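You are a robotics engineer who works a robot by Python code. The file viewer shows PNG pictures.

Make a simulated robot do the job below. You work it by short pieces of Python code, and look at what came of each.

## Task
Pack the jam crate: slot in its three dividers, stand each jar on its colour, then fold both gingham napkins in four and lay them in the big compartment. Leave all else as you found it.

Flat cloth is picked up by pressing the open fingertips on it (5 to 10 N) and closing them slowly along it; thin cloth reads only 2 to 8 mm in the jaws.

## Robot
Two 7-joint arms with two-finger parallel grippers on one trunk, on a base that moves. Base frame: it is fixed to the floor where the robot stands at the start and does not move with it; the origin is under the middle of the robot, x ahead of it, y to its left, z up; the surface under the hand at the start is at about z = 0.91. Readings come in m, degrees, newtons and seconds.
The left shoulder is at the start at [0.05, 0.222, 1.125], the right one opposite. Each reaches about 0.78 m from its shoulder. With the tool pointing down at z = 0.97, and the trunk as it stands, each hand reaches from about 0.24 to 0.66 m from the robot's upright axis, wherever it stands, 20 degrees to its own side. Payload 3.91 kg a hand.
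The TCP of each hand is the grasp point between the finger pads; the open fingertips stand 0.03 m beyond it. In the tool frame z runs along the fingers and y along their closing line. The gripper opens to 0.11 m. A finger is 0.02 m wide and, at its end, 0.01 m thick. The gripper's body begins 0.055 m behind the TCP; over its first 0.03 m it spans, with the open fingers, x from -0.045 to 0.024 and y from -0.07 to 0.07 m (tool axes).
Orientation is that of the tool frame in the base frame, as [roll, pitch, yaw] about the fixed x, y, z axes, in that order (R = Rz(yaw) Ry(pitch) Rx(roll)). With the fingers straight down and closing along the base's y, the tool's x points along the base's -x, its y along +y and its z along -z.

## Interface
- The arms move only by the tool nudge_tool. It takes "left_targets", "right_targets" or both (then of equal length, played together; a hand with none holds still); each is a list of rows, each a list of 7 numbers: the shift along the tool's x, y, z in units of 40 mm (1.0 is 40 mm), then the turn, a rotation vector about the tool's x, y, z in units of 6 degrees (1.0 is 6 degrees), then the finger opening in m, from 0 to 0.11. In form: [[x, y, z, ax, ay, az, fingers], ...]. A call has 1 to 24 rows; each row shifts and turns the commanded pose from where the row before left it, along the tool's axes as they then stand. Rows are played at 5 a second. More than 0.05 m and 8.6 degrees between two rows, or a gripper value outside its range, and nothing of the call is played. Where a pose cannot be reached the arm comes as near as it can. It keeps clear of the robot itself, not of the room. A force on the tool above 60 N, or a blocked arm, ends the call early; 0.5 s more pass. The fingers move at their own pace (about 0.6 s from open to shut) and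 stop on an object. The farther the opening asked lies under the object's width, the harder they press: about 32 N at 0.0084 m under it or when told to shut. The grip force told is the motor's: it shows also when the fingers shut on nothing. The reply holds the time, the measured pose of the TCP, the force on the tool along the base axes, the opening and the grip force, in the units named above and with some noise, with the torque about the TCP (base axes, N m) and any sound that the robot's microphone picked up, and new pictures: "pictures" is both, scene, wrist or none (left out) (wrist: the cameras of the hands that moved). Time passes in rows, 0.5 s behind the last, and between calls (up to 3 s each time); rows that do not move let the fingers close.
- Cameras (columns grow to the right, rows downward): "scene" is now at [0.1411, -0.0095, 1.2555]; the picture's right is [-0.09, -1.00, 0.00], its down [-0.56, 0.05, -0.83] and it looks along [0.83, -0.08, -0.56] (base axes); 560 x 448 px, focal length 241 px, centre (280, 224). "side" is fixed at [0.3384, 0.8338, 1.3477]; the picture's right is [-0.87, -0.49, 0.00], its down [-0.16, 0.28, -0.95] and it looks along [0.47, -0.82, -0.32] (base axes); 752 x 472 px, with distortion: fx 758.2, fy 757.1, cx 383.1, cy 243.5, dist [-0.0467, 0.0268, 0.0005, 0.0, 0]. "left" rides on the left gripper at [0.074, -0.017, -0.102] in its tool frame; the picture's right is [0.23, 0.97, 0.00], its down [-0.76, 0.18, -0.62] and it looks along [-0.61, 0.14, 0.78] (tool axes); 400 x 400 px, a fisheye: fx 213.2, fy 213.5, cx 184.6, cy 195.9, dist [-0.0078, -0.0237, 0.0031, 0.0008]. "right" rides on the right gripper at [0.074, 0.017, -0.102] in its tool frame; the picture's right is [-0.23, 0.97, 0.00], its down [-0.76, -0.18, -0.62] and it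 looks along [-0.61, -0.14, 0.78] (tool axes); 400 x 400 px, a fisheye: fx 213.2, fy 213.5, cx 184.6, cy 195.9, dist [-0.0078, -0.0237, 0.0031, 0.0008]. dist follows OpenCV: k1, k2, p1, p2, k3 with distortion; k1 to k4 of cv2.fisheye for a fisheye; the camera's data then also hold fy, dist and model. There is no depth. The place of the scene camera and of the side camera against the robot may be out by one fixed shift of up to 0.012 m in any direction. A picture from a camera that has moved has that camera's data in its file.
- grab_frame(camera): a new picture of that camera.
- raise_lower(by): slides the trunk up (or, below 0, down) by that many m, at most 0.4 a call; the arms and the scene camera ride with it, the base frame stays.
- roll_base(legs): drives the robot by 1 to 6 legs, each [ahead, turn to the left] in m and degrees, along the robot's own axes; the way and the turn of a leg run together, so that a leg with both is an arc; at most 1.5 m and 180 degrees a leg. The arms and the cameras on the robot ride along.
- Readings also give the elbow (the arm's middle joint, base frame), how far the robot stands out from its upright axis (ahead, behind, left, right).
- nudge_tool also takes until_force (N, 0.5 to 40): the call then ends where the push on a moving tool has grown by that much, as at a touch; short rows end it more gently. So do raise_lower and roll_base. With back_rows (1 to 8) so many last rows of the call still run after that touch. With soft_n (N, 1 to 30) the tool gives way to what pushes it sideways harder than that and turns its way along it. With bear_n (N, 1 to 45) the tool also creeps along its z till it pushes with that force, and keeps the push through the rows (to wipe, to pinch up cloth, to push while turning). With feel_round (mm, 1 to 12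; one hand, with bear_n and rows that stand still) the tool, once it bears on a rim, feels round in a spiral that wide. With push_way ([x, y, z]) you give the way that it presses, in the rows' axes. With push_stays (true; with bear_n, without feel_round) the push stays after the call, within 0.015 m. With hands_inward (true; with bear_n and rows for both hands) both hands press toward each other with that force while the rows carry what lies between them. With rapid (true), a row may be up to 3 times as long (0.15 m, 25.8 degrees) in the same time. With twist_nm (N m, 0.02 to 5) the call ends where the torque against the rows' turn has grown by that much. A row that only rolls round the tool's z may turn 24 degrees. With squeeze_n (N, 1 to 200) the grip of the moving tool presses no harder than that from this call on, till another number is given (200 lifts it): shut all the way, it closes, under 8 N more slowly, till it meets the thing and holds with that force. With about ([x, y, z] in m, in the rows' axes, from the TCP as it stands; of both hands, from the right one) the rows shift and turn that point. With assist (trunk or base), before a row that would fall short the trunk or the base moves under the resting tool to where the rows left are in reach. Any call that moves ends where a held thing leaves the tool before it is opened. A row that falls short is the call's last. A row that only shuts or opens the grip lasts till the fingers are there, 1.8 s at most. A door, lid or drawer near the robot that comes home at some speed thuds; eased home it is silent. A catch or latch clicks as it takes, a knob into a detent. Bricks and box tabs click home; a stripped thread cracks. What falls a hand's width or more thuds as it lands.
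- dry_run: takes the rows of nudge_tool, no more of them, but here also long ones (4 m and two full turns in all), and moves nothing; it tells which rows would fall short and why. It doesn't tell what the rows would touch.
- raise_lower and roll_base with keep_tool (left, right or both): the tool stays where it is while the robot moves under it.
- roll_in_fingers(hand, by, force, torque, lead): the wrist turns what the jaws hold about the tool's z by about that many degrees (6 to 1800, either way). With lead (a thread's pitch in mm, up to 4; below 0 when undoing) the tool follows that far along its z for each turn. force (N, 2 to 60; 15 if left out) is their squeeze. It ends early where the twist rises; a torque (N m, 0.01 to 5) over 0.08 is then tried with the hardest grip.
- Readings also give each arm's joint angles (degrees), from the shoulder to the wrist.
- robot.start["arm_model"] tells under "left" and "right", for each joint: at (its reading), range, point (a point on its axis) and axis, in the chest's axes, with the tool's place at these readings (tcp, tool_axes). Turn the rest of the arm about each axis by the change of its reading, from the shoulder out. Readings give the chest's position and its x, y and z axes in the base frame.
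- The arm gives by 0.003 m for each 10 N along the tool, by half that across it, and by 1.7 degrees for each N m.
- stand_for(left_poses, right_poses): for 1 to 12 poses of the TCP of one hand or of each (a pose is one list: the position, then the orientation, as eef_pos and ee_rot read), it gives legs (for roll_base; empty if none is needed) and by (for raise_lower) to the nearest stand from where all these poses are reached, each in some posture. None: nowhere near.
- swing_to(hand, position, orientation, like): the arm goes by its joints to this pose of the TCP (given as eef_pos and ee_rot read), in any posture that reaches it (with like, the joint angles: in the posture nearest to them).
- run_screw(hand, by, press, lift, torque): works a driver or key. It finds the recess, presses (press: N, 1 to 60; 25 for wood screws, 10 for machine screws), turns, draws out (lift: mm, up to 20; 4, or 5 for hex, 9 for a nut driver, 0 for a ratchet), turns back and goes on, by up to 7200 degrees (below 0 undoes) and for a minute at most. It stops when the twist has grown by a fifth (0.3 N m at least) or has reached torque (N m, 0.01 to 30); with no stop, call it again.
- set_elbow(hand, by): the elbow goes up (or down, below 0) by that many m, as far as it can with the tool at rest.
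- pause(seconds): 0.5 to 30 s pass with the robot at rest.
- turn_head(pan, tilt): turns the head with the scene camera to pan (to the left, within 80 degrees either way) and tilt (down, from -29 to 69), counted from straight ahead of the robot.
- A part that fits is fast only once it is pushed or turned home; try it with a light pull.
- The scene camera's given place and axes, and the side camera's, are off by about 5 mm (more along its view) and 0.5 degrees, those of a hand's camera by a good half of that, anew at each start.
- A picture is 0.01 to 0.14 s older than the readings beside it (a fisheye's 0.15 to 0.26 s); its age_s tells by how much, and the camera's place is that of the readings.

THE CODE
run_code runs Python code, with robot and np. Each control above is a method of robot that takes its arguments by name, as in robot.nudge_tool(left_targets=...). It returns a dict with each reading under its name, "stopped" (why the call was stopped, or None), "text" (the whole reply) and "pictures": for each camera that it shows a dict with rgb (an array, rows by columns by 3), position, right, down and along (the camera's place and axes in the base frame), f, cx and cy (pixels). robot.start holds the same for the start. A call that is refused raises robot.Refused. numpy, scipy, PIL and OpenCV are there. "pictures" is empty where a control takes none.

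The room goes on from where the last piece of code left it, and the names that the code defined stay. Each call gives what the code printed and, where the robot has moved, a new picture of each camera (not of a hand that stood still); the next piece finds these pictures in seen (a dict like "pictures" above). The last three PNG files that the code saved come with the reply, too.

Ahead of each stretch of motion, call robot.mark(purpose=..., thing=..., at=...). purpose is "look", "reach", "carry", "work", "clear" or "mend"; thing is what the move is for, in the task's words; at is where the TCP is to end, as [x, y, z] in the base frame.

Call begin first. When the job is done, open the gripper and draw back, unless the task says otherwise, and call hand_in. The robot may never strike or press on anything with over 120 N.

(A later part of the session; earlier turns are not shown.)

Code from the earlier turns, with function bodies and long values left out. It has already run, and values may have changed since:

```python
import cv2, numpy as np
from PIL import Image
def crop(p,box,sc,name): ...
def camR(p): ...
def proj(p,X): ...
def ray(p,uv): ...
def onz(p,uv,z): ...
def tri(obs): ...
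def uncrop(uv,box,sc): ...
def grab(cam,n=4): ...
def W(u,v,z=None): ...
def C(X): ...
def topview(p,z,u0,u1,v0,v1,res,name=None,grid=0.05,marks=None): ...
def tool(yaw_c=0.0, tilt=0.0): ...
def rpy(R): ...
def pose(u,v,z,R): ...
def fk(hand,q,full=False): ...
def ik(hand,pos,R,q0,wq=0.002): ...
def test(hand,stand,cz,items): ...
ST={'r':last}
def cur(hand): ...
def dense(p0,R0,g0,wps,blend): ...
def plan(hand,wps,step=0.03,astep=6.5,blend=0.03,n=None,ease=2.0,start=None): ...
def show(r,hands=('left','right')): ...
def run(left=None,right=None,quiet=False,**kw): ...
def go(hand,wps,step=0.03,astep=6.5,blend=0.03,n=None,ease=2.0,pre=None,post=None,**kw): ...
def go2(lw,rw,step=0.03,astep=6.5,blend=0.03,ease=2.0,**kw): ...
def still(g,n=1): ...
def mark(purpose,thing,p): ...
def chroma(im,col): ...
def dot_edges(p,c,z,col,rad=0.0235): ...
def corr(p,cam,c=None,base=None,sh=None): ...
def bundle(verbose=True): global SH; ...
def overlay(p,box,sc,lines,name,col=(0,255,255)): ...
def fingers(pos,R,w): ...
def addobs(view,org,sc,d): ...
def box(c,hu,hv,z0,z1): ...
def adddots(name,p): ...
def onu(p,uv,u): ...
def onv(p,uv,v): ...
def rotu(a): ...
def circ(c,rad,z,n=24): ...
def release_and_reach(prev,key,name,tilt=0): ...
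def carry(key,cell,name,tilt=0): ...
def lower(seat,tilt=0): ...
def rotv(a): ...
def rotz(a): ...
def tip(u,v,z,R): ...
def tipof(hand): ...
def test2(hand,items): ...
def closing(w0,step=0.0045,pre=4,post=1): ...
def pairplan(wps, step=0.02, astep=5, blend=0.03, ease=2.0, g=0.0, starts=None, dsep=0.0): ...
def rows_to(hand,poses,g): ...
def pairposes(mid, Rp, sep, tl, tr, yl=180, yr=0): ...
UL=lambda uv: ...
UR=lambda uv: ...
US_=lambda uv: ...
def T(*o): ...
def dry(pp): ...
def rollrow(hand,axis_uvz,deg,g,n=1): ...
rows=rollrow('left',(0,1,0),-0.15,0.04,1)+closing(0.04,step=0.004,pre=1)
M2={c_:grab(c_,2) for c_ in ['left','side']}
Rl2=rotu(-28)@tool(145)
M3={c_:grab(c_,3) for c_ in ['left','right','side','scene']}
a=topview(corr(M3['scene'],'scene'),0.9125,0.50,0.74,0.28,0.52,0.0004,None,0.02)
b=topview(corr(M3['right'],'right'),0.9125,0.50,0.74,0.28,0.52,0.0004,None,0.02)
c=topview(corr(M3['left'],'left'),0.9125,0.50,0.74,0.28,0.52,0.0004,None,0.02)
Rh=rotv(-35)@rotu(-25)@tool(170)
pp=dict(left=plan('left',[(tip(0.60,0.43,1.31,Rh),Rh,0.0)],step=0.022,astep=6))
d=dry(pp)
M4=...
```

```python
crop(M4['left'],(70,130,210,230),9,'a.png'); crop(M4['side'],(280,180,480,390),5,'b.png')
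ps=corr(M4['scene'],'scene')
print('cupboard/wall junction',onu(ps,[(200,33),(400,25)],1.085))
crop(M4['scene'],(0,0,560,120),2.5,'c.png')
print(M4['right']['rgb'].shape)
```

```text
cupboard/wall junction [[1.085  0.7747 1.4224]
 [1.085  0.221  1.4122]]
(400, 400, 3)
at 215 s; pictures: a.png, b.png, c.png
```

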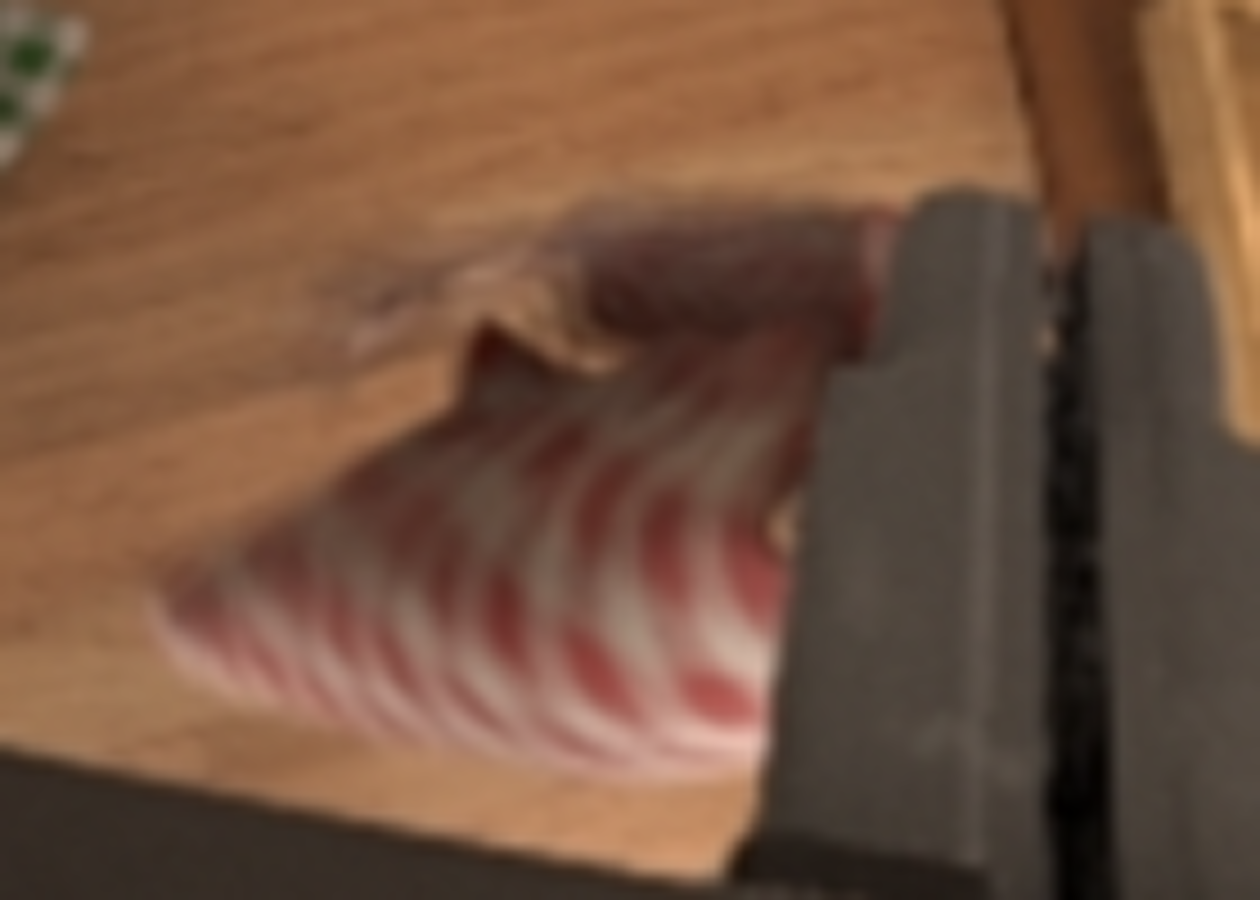

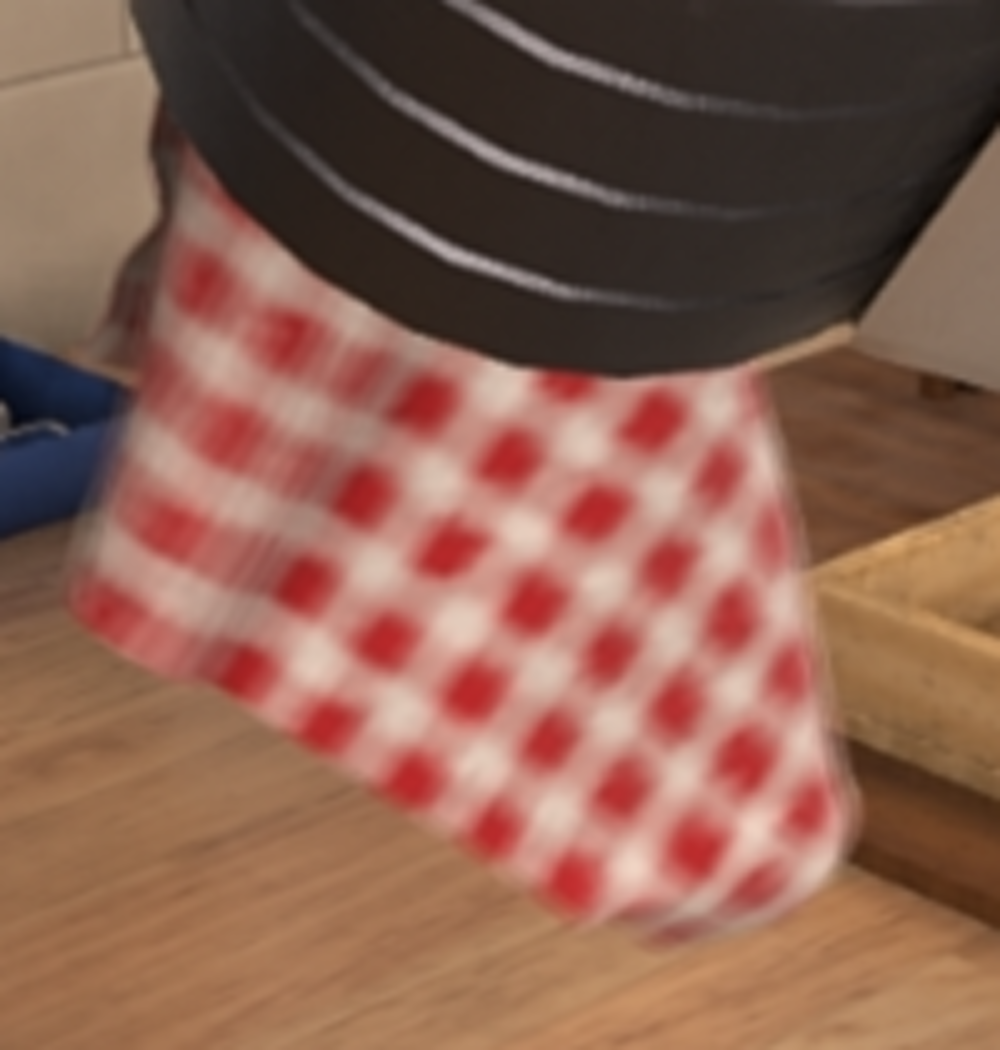

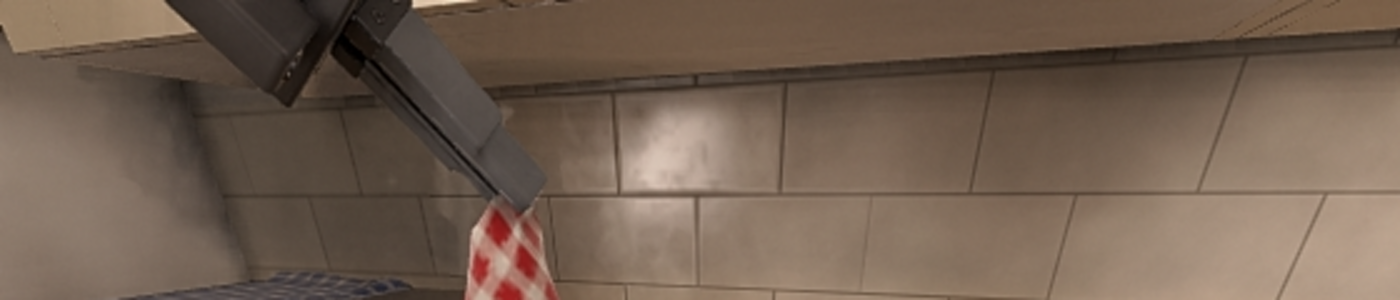

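```python
print('cupboard front',C(onz(ps,[(190,1),(20,23)],1.42)))
Rh2=rotv(-32)@rotu(-22)@tool(-12); Rh1=rotv(-32)@rotu(-22)@tool(80)
Rg_=rotu(68)@tool(-90); print(C(Rg_[:,2]),C(Rg_[:,0]))
lw=[(tip(0.60,0.43,1.31,Rh1),Rh1,0.0),(tip(0.60,0.43,1.31,Rh2),Rh2,0.0)]
rw=[(tip(0.58,0.20,1.07,rotu(30)@tool(-50)),rotu(30)@tool(-50),0.046),(tip(0.57,0.26,1.08,Rg_),Rg_,0.05)]
test2('left',[w[:2] for w in lw]); test2('right',[w[:2] for w in rw]+[(tip(0.57,0.42,1.06,Rg_),Rg_)])
n=len(plan('left',lw,astep=8)); pp=dict(left=plan('left',lw,astep=8,n=n),right=plan('right',rw,astep=8,n=n))
d=dry(pp); print(n,d)
```

```text
cupboard front [[0.7677 0.5692 1.42  ]
 [0.7862 1.0619 1.42  ]]
[ 0.      0.9272 -0.3746] [0.     0.3746 0.9272]
left [0.5853 0.4412 1.3336] [107.  30. -55.  83. -80.  96. -65.] err 0.0 0.0
left [0.5853 0.4412 1.3336] [ 103.   28.  -49.   83.  -85.  100. -156.] err 0.0 0.0
right [0.58  0.185 1.096] [104.  64. -92. 124. -73.  66. -51.] err 0.0 0.0
right [0.57   0.2322 1.0912] [ 87.  73. -93. 129. -60.  22. -38.] err 0.0 0.0
right [0.57   0.3922 1.0712] [  84.   39.  -93.  114. -112.   18.   16.] err 0.0 0.0
25 every row is in reach
at 215 s; pictures: scene, side
```

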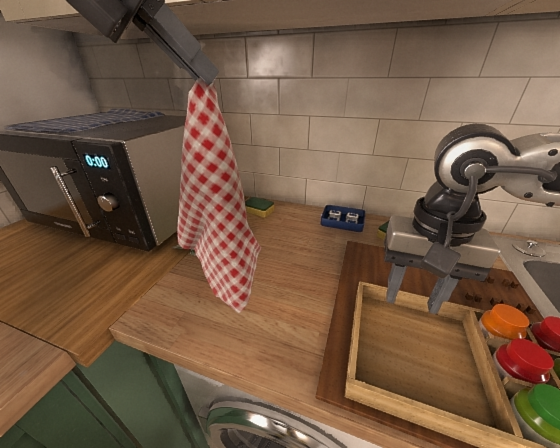

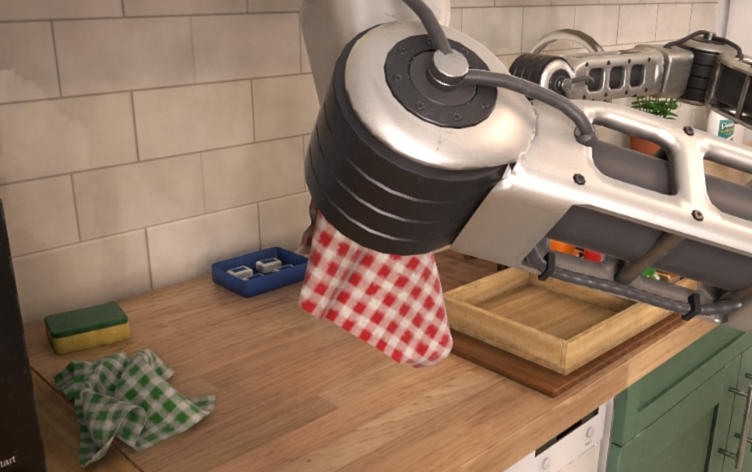

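```python
from PIL import Image
for cam in ['scene','side','left']:
    p=grab(cam,2)
    Image.fromarray(p['rgb']).resize((p['rgb'].shape[1]*2,p['rgb'].shape[0]*2),Image.LANCZOS).save(f'{cam}_now.png')
print(tipof('left'),tipof('right'))
print({k:(len(v)) for k,v in pp.items()})
import inspect
```

```text
[0.6    0.4318 1.3097] [0.6106 0.1402 1.02  ]
{'left': 25, 'right': 25}
at 215 s; pictures: scene_now.png, side_now.png, left_now.png
```

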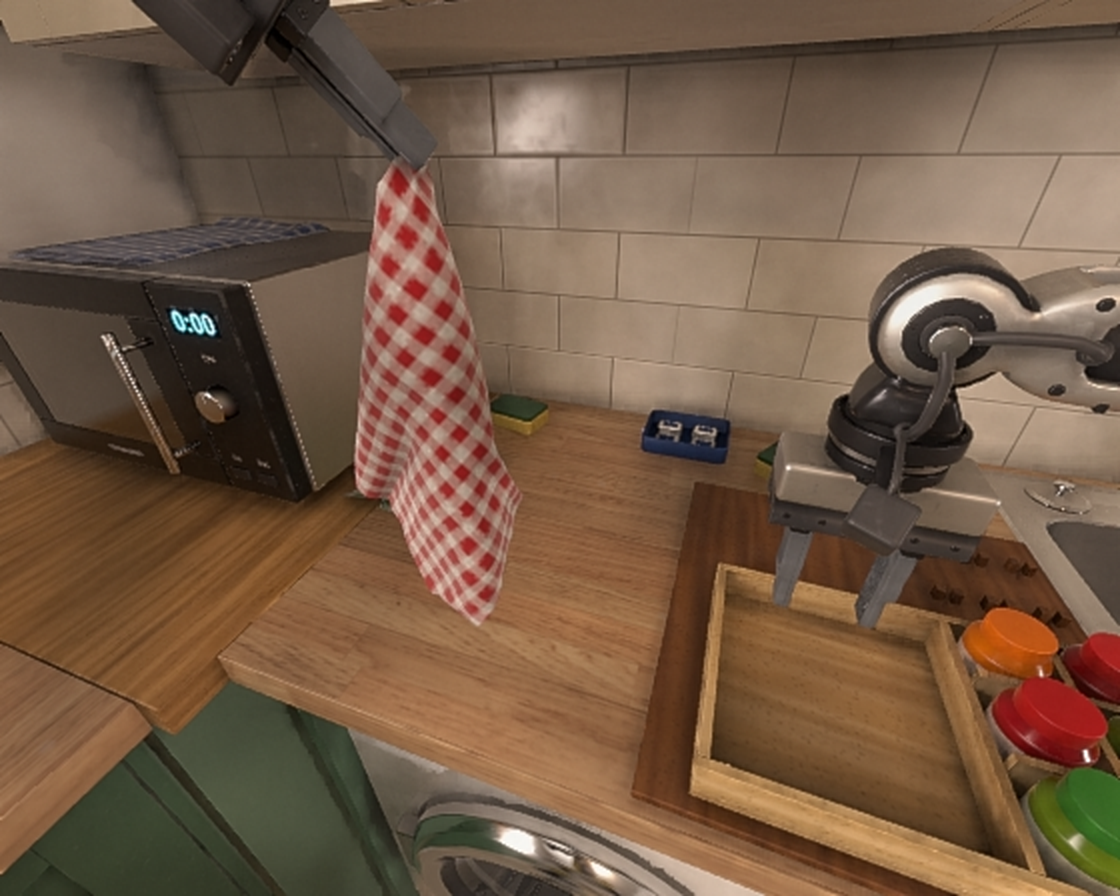

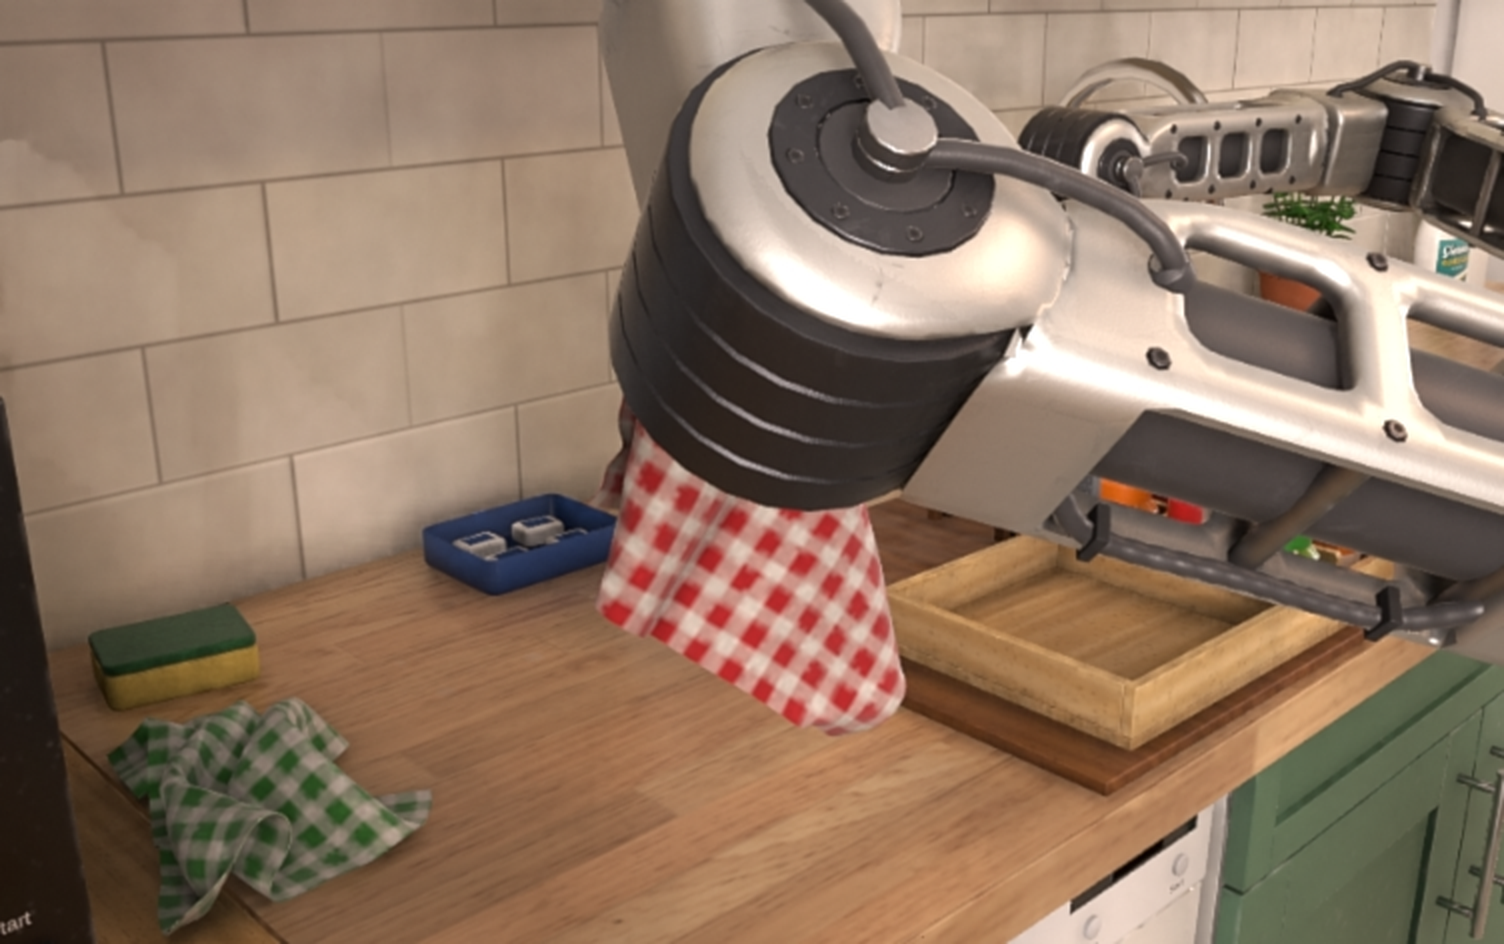

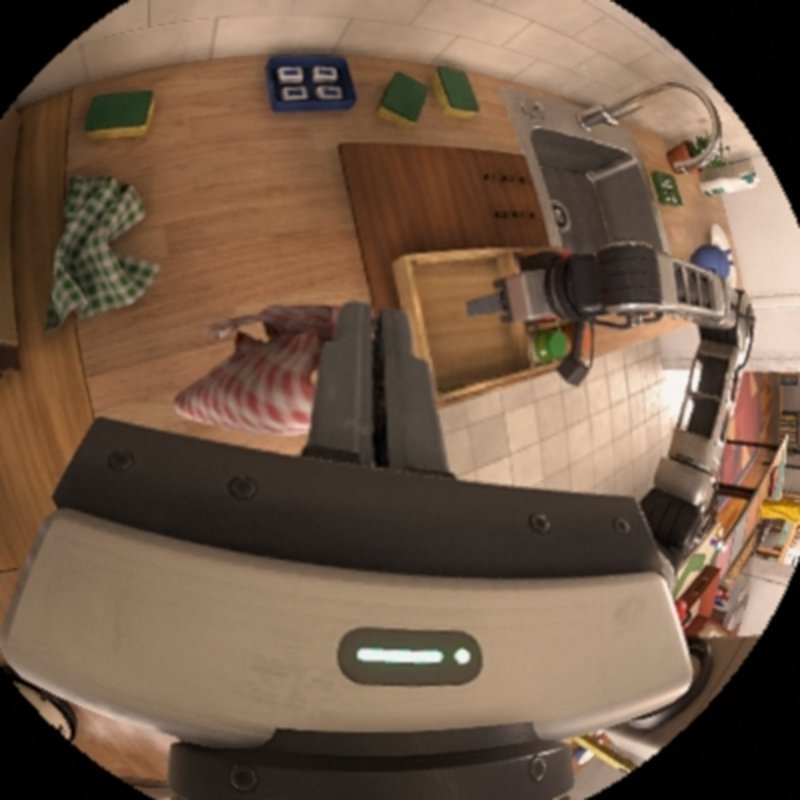

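```python
print(dry(pp))
mark('mend','red napkin',tip(0.57,0.26,1.08,Rg_))
r=run(**pp)
r=robot.pause(seconds=1.0); ST['r']=r
P={c:grab(c,3) for c in ['scene','side','right','left']}
for cam in ['scene','side','right']:
    p=P[cam]
    Image.fromarray(p['rgb']).resize((p['rgb'].shape[1]*2,p['rgb'].shape[0]*2),Image.LANCZOS).save(f'{cam}_now.png')
print(tipof('left'),tipof('right'))
```

```text
every row is in reach
left uvz [0.5856 0.4415 1.3335] rot [-24.7 -29.6 -11.5] F [-0.4 -0.8 -0.9] T [ 0.21 -0.22  0.  ] w 0.0019 gf 32.2 q [ 105.   29.  -51.   83.  -83.   99. -156.]
right uvz [0.5699 0.2326 1.0908] rot [ 36.9  62.3 -67.4] F [ 1.9  0.3 -0.5] T [0.03 0.16 0.15] w 0.0491 gf 0.2 q [ 84.  73. -91. 130. -61.  22. -37.]
  >> left joints allow a turn about the tool's z of: [10.0, -330.0]
  >> right joints allow a turn about the tool's z of: [280.0, -140.0]
  t 221.1 chest z 1.1931
[0.6001 0.4302 1.31  ] [0.5701 0.2603 1.08  ]
at 222 s; pictures: scene, right, left, side, scene_now.png, side_now.png, right_now.png
```

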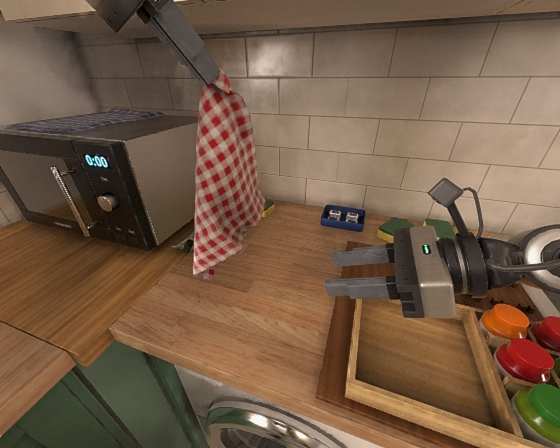

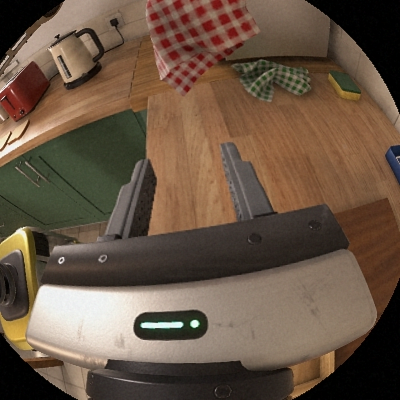

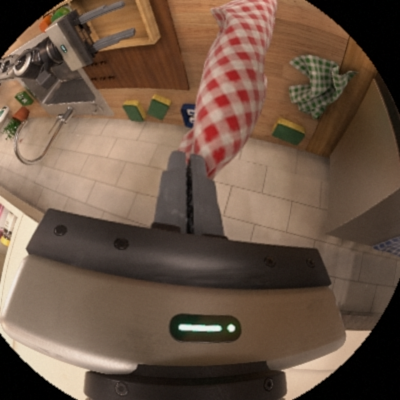

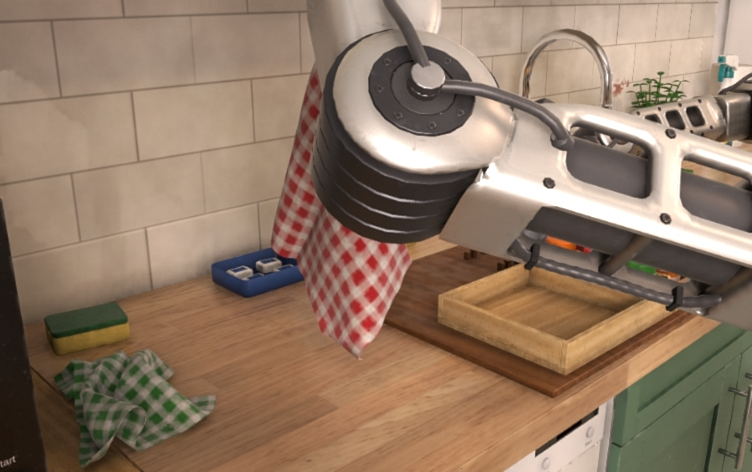

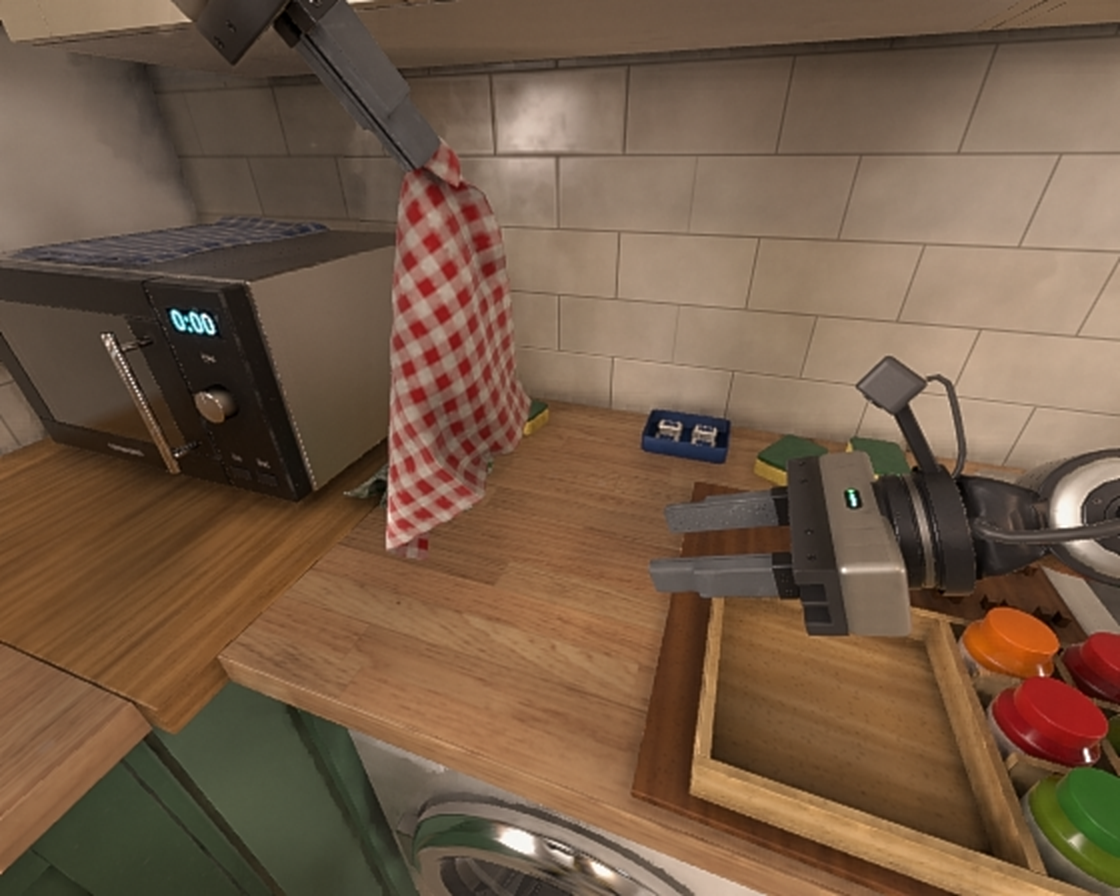

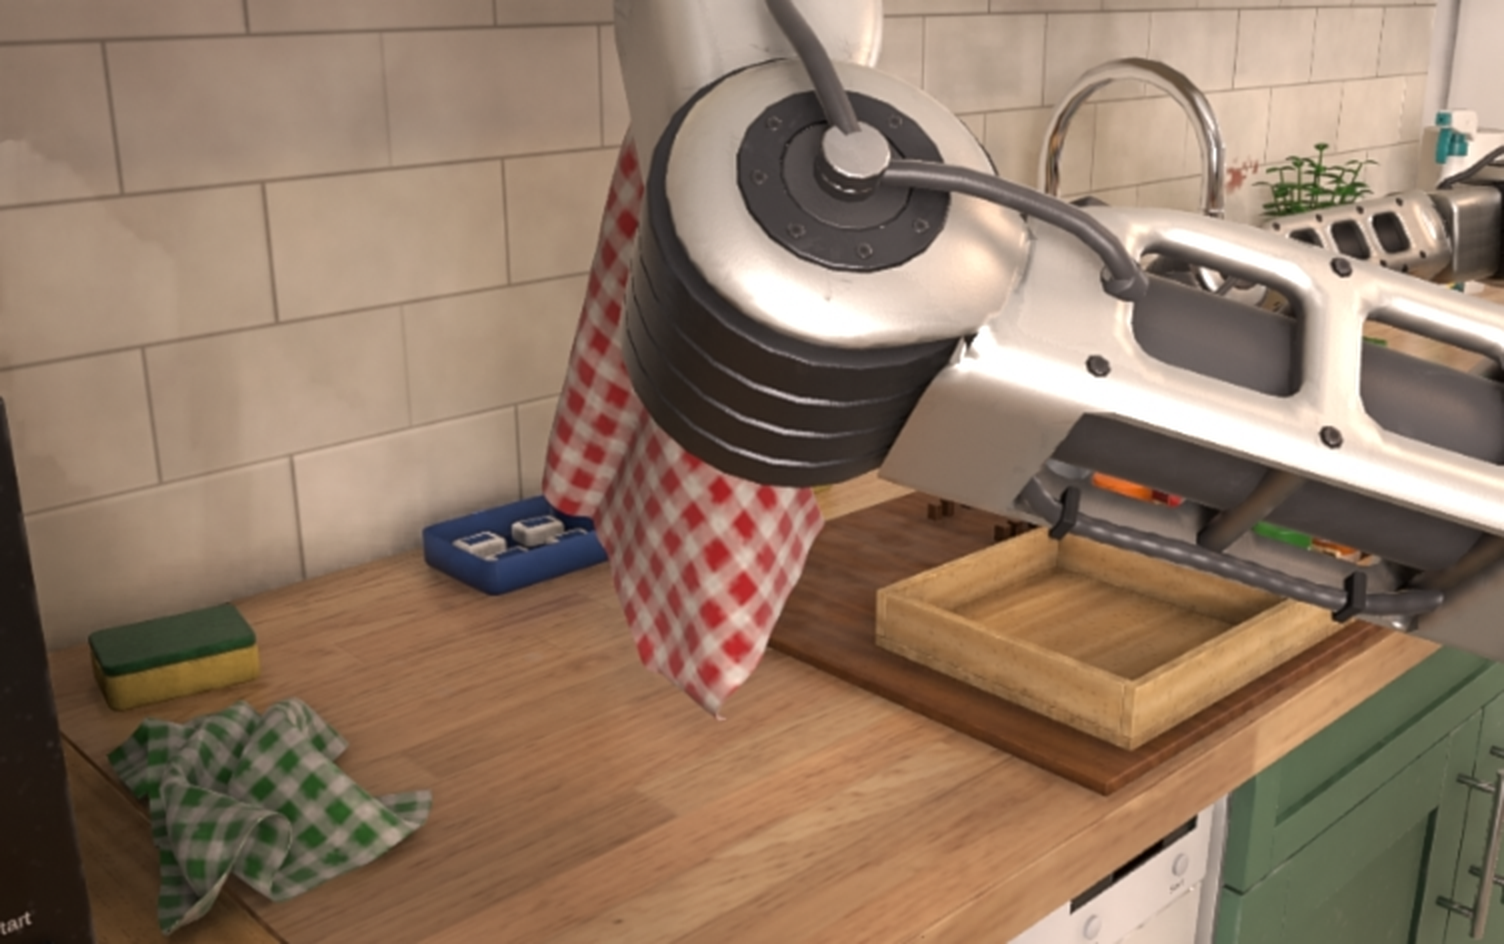

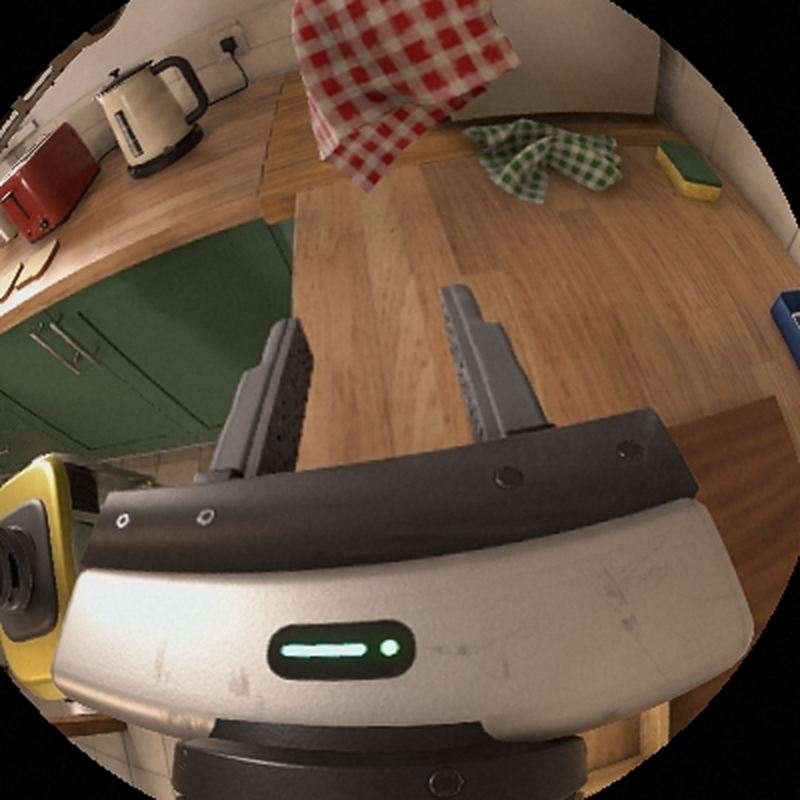

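```python
P={c:grab(c,6) for c in ['scene','side','right','left']}
crop(P['scene'],(170,50,300,300),5,'a.png')
crop(P['right'],(125,0,285,115),7,'b.png')
crop(P['left'],(160,0,300,190),6,'c.png')
```

```text
at 222 s; pictures: a.png, b.png, c.png
```

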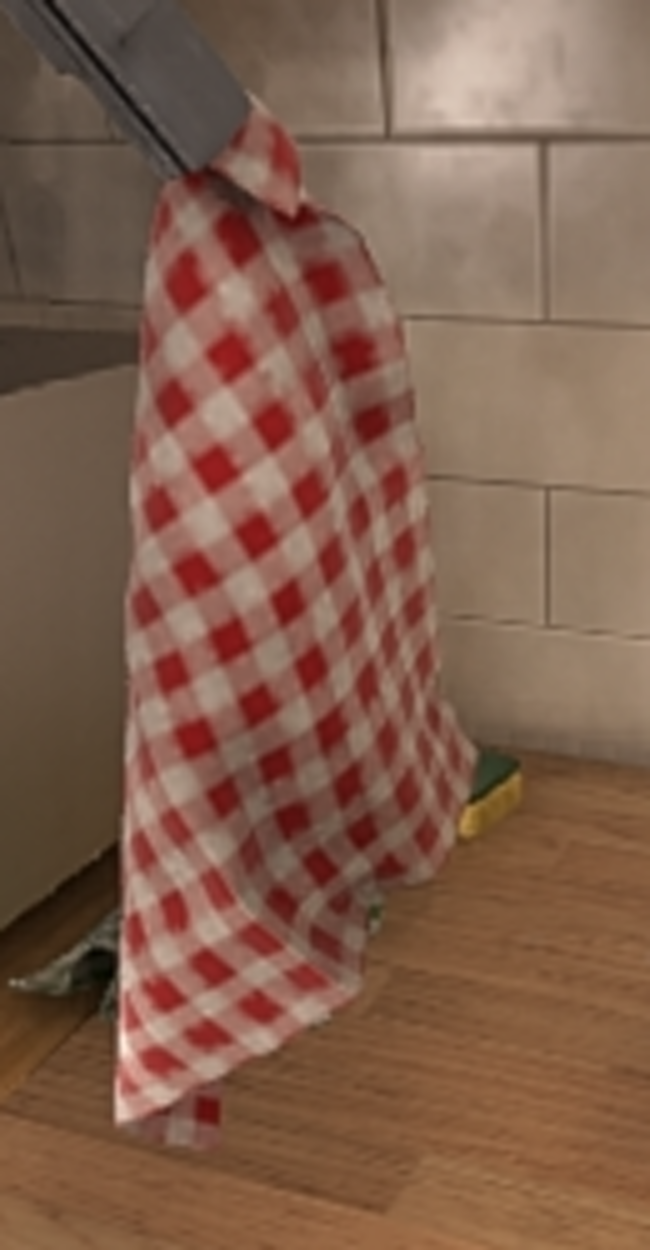

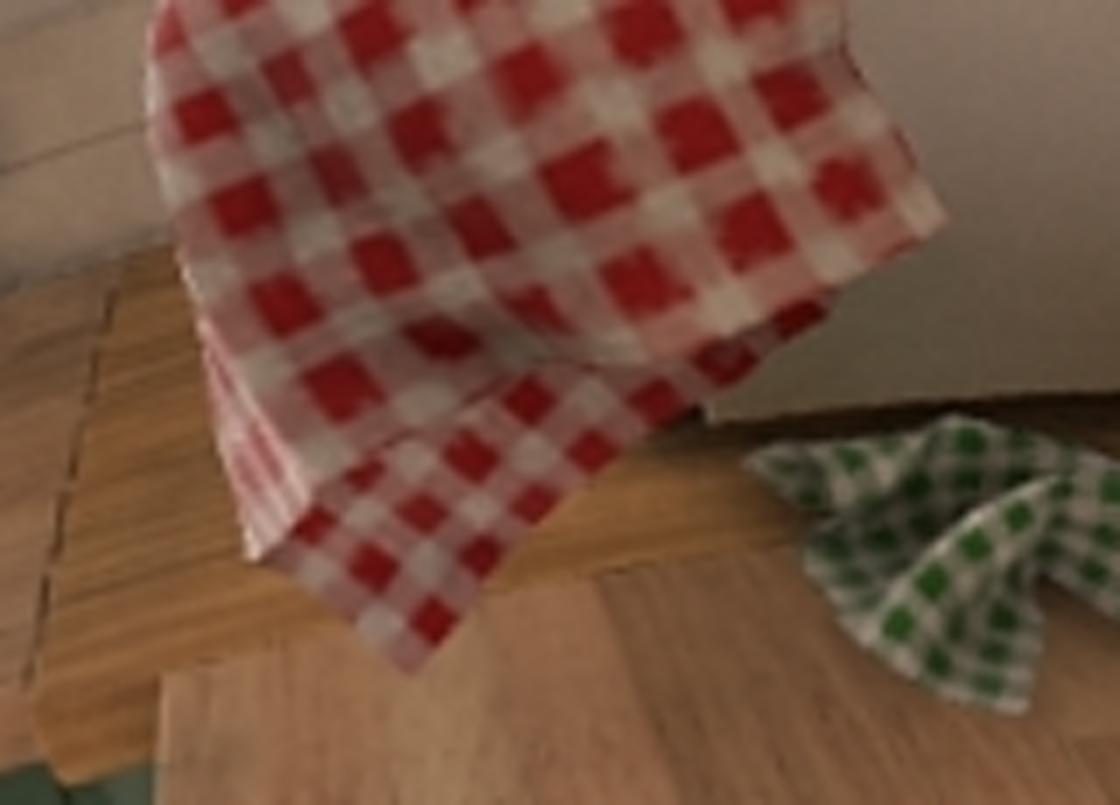

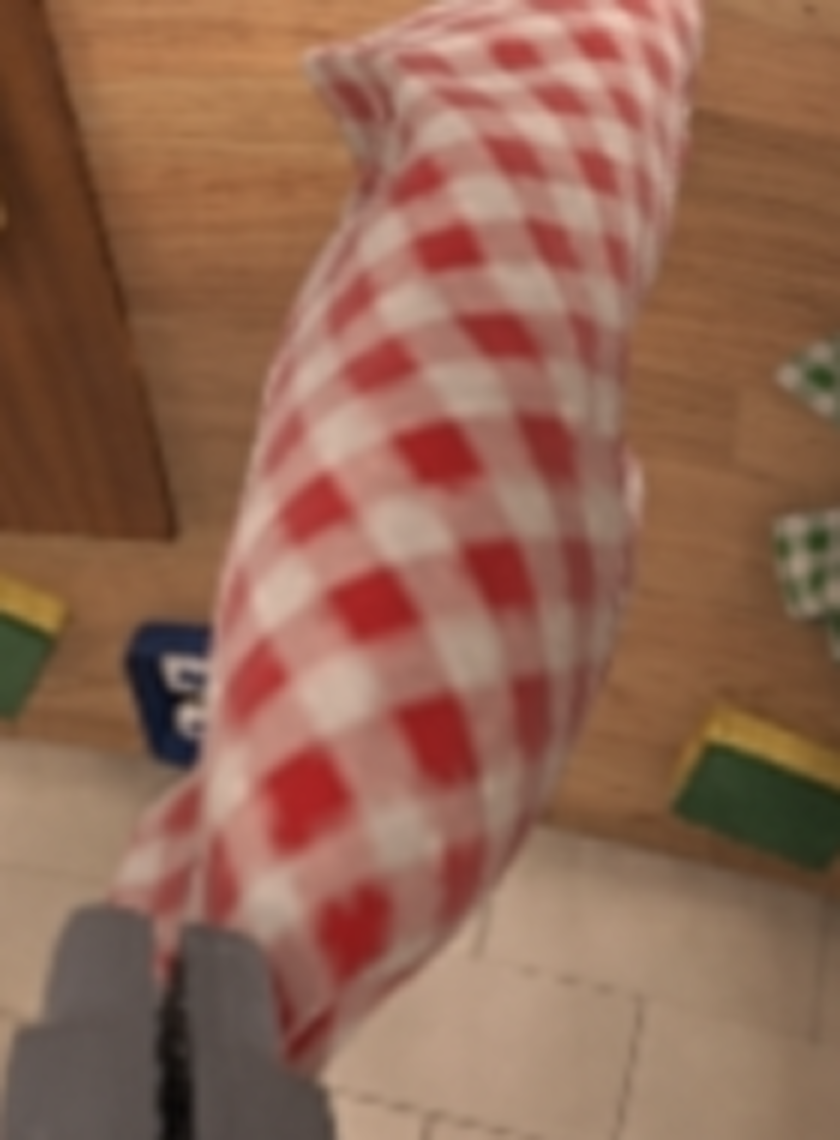

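```python
S=corr(P['scene'],'scene'); Rr=corr(P['right'],'right')
def us(x,y): return uncrop((x,y),(170,50,300,300),5)
def ur(x,y): return uncrop((x,y),(125,0,285,115),7)
crop(P['scene'],(225,170,275,245),14,'a.png')
```

```text
(uv, box, sc)
at 222 s; pictures: a.png
```

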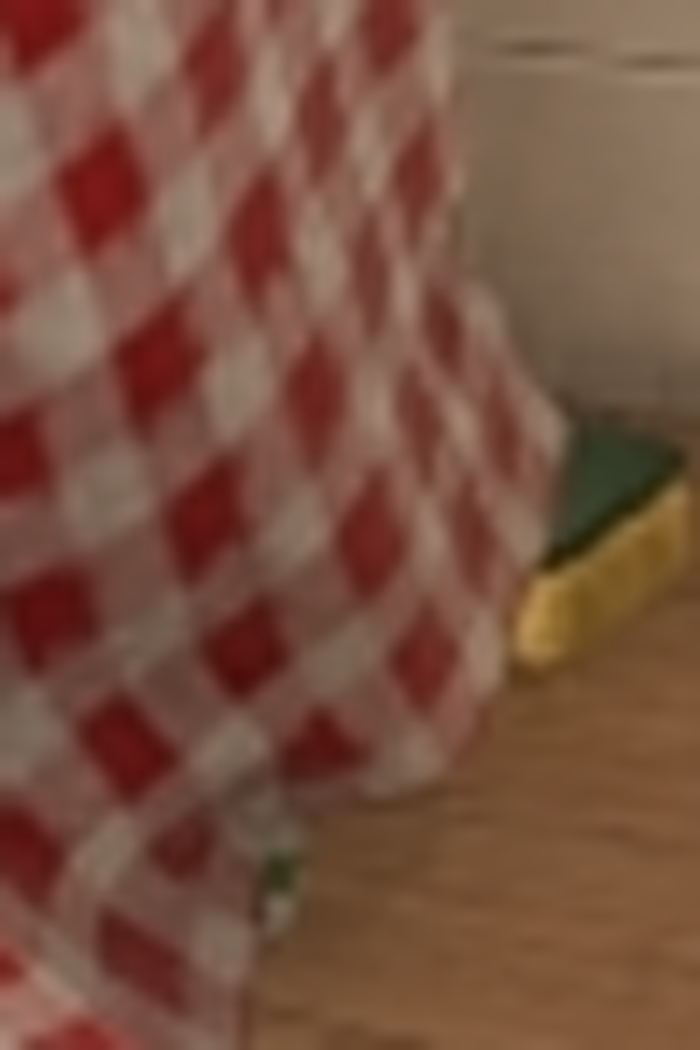

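```python
def us2(x,y): return uncrop((x,y),(225,170,275,245),14)
pairs={'corner':((572,435),(946,217)),'A':((505,432),(848,188)),'B':((475,535),(752,233)),'C':((427,657),(643,285)),'D':((442,325),(793,95)),'E':((420,420),(697,135)),'F':((372,535),(583,182)),'G':((318,400),(530,75)),'H':((372,272),(643,30)),'low':None}
Xs={}
for k,v in pairs.items():
    if v is None: continue
    X,e=tri([(S,us2(*v[0])),(Rr,ur(*v[1]))]); Xs[k]=C(X); print(k,C(X),e)
for k,a,b in [('fold1',(118,1122),(252,560)),('fold2',(360,985),(312,490)),('low',(212,1145),(410,672))]:
    X,e=tri([(S,us(*a)),(Rr,ur(*b))]); print(k,C(X),e)
```

```text
corner [0.6747 0.4039 1.1172] [array([-0. , -1.6]), array([-0.8,  2.1])]
A [0.6594 0.4065 1.1234] [array([-0. , -1.2]), array([-0.5,  1.6])]
B [0.642  0.4033 1.1174] [array([-0.1, -1.1]), array([-0.4,  1.4])]
C [0.623  0.4016 1.1106] [array([-0.1, -1.1]), array([-0.4,  1.4])]
D [0.6534 0.4114 1.1401] [array([ 0. , -1.3]), array([-0.5,  1.7])]
E [0.6361 0.4068 1.1353] [array([-0. , -1.2]), array([-0.4,  1.5])]
F [0.6169 0.4044 1.1297] [array([-0.1, -1.2]), array([-0.4,  1.5])]
G [0.6124 0.4075 1.149 ] [array([-0. , -1.6]), array([-0.5,  1.9])]
H [0.6313 0.4093 1.1554] [array([ 0. , -0.9]), array([-0.3,  1.1])]
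fold1 [0.5384 0.4811 1.0311] [array([-0.3, -1.2]), array([-0.3,  1.2])]
fold2 [0.5646 0.3985 1.0872] [array([0. , 0.1]), array([ 0. , -0.1])]
low [0.5674 0.4696 0.9972] [array([-0.3, -0.8]), array([-0.2,  0.9])]
at 222 s; pictures: none, as the robot has not moved
```

```python
pL,RL=cur('left')
print([ (j['range']) for j in robot.start['arm_model']['left']['joints']] if 'joints' in robot.start['arm_model']['left'] else robot.start['arm_model']['left'].keys())
for t in [(0.60,0.43,1.31),(0.56,0.40,1.30),(0.60,0.35,1.30),(0.55,0.33,1.28)]:
    for a in [30,45,60,75]:
        R=rotz(-a)@RL
        print(t,a,end=' ')
        test2('left',[(tip(*t,R),R)])
```

```text
dict_keys(['at', 'range', 'point', 'axis', 'slides', 'tcp', 'tool_axes'])
(0.6, 0.43, 1.31) 30 left [0.5928 0.4469 1.3337] [  94.   18.  -30.   78.  -86.  113. -170.] err 28.5 10.9
(0.6, 0.43, 1.31) 45 left [0.5974 0.4482 1.3337] [  92.   18.  -28.   79.  -80.  113. -170.] err 52.9 20.6
(0.6, 0.43, 1.31) 60 left [0.6022 0.4483 1.3337] [  90.   17.  -26.   79.  -73.  113. -170.] err 76.9 30.0
(0.6, 0.43, 1.31) 75 left [0.6069 0.4471 1.3337] [  88.   15.  -24.   79.  -67.  113. -170.] err 100.3 39.0
(0.56, 0.4, 1.3) 30 left [0.5528 0.4169 1.3237] [  92.   19.  -30.   85.  -81.  113. -170.] err 10.3 4.1
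(0.56, 0.4, 1.3) 45 left [0.5574 0.4182 1.3237] [  91.   18.  -29.   85.  -76.  113. -170.] err 34.9 13.7
(0.56, 0.4, 1.3) 60 left [0.5622 0.4183 1.3237] [  89.   17.  -27.   86.  -70.  113. -170.] err 59.2 23.1
(0.56, 0.4, 1.3) 75 left [0.5669 0.4171 1.3237] [  87.   15.  -25.   85.  -64.  113. -170.] err 83.0 32.1
(0.6, 0.35, 1.3) 30 left [0.5928 0.3669 1.3237] [  93.    9.  -31.   78.  -90.  111. -170.] err 13.3 5.1
(0.6, 0.35, 1.3) 45 left [0.5974 0.3682 1.3237] [  91.    8.  -29.   79.  -85.  113. -170.] err 38.3 14.8
(0.6, 0.35, 1.3) 60 left [0.6022 0.3683 1.3237] [  90.    7.  -27.   79.  -79.  113. -170.] err 62.7 24.4
(0.6, 0.35, 1.3) 75 left [0.6069 0.3671 1.3237] [  88.    6.  -26.   80.  -73.  113. -170.] err 86.6 33.8
(0.55, 0.33, 1.28) 30 left [0.5428 0.3469 1.3037] [  98.   21.  -47.   90.  -73.   98. -169.] err 0.0 0.0
(0.55, 0.33, 1.28) 45 left [0.5474 0.3482 1.3037] [  88.   10.  -29.   88.  -80.  113. -170.] err 18.8 7.4
(0.55, 0.33, 1.28) 60 left [0.5522 0.3483 1.3037] [  87.    8.  -29.   88.  -75.  113. -170.] err 43.4 17.0
(0.55, 0.33, 1.28) 75 left [0.5569 0.3471 1.3037] [  86.    7.  -27.   88.  -69.  113. -170.] err 67.8 26.4
at 222 s; pictures: none, as the robot has not moved
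```

```python
print(robot.start['arm_model']['left']['range'],robot.start['arm_model']['right']['range'])
tL=np.array(tipof('left')); 
def pred(t,a,X):
    d=np.array(X)-tL; c,s=np.cos(np.radians(-a)),np.sin(np.radians(-a))
    return np.array(t)+np.array([c*d[0]-s*d[1],s*d[0]+c*d[1],d[2]])
for t,a in [((0.55,0.35,1.29),25),((0.53,0.36,1.29),25),((0.53,0.36,1.28),30)]:
    R=rotz(-a)@RL; test2('left',[(tip(*t,R),R)])
    B=pred(t,a,Xs['B']); print('B',B,'edge az',8-a)
    for az in [125,135,145,160]:
        Rg=rotz(az-90)@rotu(70)@tool(-90)
        pg=tip(*B,Rg)
        test2('right',[(pg-Rg[:,2]*0.07,Rg),(pg,Rg)])
```

```text
[[-66.0, 170.0], [-23.0, 147.0], [-147.0, 147.0], [2.0, 144.0], [-164.0, 164.0], [-115.0, 115.0], [-172.0, 172.0]] [[-66.0, 170.0], [-23.0, 147.0], [-147.0, 147.0], [2.0, 144.0], [-164.0, 164.0], [-115.0, 115.0], [-172.0, 172.0]]
left [0.5413 0.3662 1.3137] [ 100.   24.  -47.   90.  -73.   98. -166.] err 0.0 0.0
B [0.5765 0.3079 1.0974] edge az -17
right [0.6304 0.2309 1.1316] [ 80.  52. -75.  88. -29.  74. -77.] err 0.0 0.0
right [0.5927 0.2848 1.1077] [ 78.  47. -78.  94. -33.  63. -74.] err 0.0 0.0
right [0.643  0.2415 1.1316] [ 82.  42. -76.  74. -29.  88. -82.] err 0.0 0.0
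right [0.5965 0.288  1.1077] [ 79.  41. -77.  84. -31.  76. -79.] err 0.0 0.0
right [0.6535 0.254  1.1316] [ 84.  32. -76.  58. -29. 101. -88.] err 0.0 0.0
right [0.5996 0.2917 1.1077] [ 80.  33. -77.  74. -30.  88. -84.] err 0.0 0.0
right [0.6648 0.2758 1.1316] [ 100.   16. -120.   39.    0.  113. -111.] err 8.9 3.2
right [0.603  0.2983 1.1077] [ 101.   19. -120.   57.   -0.  101. -111.] err 0.0 0.0
left [0.5213 0.3762 1.3137] [  99.   27.  -46.   94.  -71.   99. -164.] err 0.0 0.0
B [0.5565 0.3179 1.0974] edge az -17
right [0.6104 0.2409 1.1316] [ 80.  53. -75.  93. -30.  70. -75.] err 0.0 0.0
right [0.5727 0.2948 1.1077] [ 78.  47. -78.  99. -34.  59. -72.] err 0.0 0.0
right [0.623  0.2515 1.1316] [ 81.  44. -76.  80. -29.  83. -80.] err 0.0 0.0
right [0.5765 0.298  1.1077] [ 79.  41. -77.  89. -32.  72. -77.] err 0.0 0.0
right [0.6335 0.264  1.1316] [ 83.  34. -76.  65. -29.  97. -85.] err 0.0 0.0
right [0.5796 0.3017 1.1077] [ 80.  34. -77.  79. -31.  84. -82.] err 0.0 0.0
right [0.6448 0.2858 1.1316] [ 100.   15. -119.   40.   -0.  113. -110.] err 1.7 0.6
right [0.583  0.3083 1.1077] [ 102.   19. -119.   63.   -0.   96. -110.] err 0.0 0.0
left [0.5228 0.3769 1.3037] [  97.   27.  -44.   93.  -70.  100. -169.] err 0.0 0.0
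B [0.5528 0.3158 1.0874] edge az -22
right [0.6067 0.2388 1.1216] [ 79.  53. -76.  94. -30.  70. -76.] err 0.0 0.0
right [0.5689 0.2927 1.0977] [ 77.  48. -79. 100. -34.  58. -73.] err 0.0 0.0
right [0.6192 0.2493 1.1216] [ 80.  44. -76.  81. -29.  83. -81.] err 0.0 0.0
right [0.5727 0.2958 1.0977] [ 78.  42. -78.  90. -32.  71. -78.] err 0.0 0.0
right [0.6297 0.2619 1.1216] [ 83.  35. -78.  67. -28.  95. -87.] err 0.0 0.0
right [0.5759 0.2996 1.0977] [ 79.  35. -79.  80. -30.  83. -84.] err 0.0 0.0
right [0.6411 0.2836 1.1216] [  96.   16. -109.   41.   -9.  113. -107.] err 0.0 0.0
right [0.5793 0.3061 1.0977] [  97.   22. -109.   64.   -9.   96. -105.] err 0.0 0.0
at 222 s; pictures: none, as the robot has not moved
```

```python
RL2=rotz(-25)@RL; tl=(0.53,0.36,1.29)
B=pred(tl,25,Xs['B'])
Rg=rotz(143-90)@rotu(70)@tool(-90)
pg=tip(*B,Rg)-Rg[:,2]*0.085
lw=[(tip(*tl,RL2),RL2,0.0)]; rw=[(pg,Rg,0.05)]
n=14
pp=dict(left=plan('left',lw,n=n,ease=4.0),right=plan('right',rw,n=n,ease=2.0))
print(dry(pp))
mark('mend','red napkin',pg)
r=run(**pp)
r=robot.pause(seconds=0.8); ST['r']=r
P={c:grab(c,5) for c in ['scene','side','right','left']}
crop(P['scene'],(170,50,400,330),4,'a.png')
crop(P['right'],(80,0,320,240),4,'b.png')
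print(tipof('left'),tipof('right'))
```

```text
every row is in reach
left uvz [0.5215 0.3769 1.3142] rot [-24.6 -29.6 -36.7] F [-0.3  0.9 -0.2] T [ 0.08 -0.07  0.03] w 0.0019 gf 32.1 q [ 100.   28.  -47.   94.  -70.   98. -165.]
right uvz [0.643  0.2533 1.1368] rot [ 39.5  64.  -11.8] F [0.9 0.5 1.1] T [-0.02  0.02 -0.1 ] w 0.0491 gf 0.0 q [ 84.  35. -77.  65. -28.  97. -85.]
  >> left joints allow a turn about the tool's z of: [10.0, -360.0]
  >> right joints allow a turn about the tool's z of: [290.0, -100.0]
  t 225.4 chest z 1.1937
[0.53   0.3607 1.2906] [0.6203 0.2699 1.1265]
at 226 s; pictures: scene, right, left, side, a.png, b.png
```

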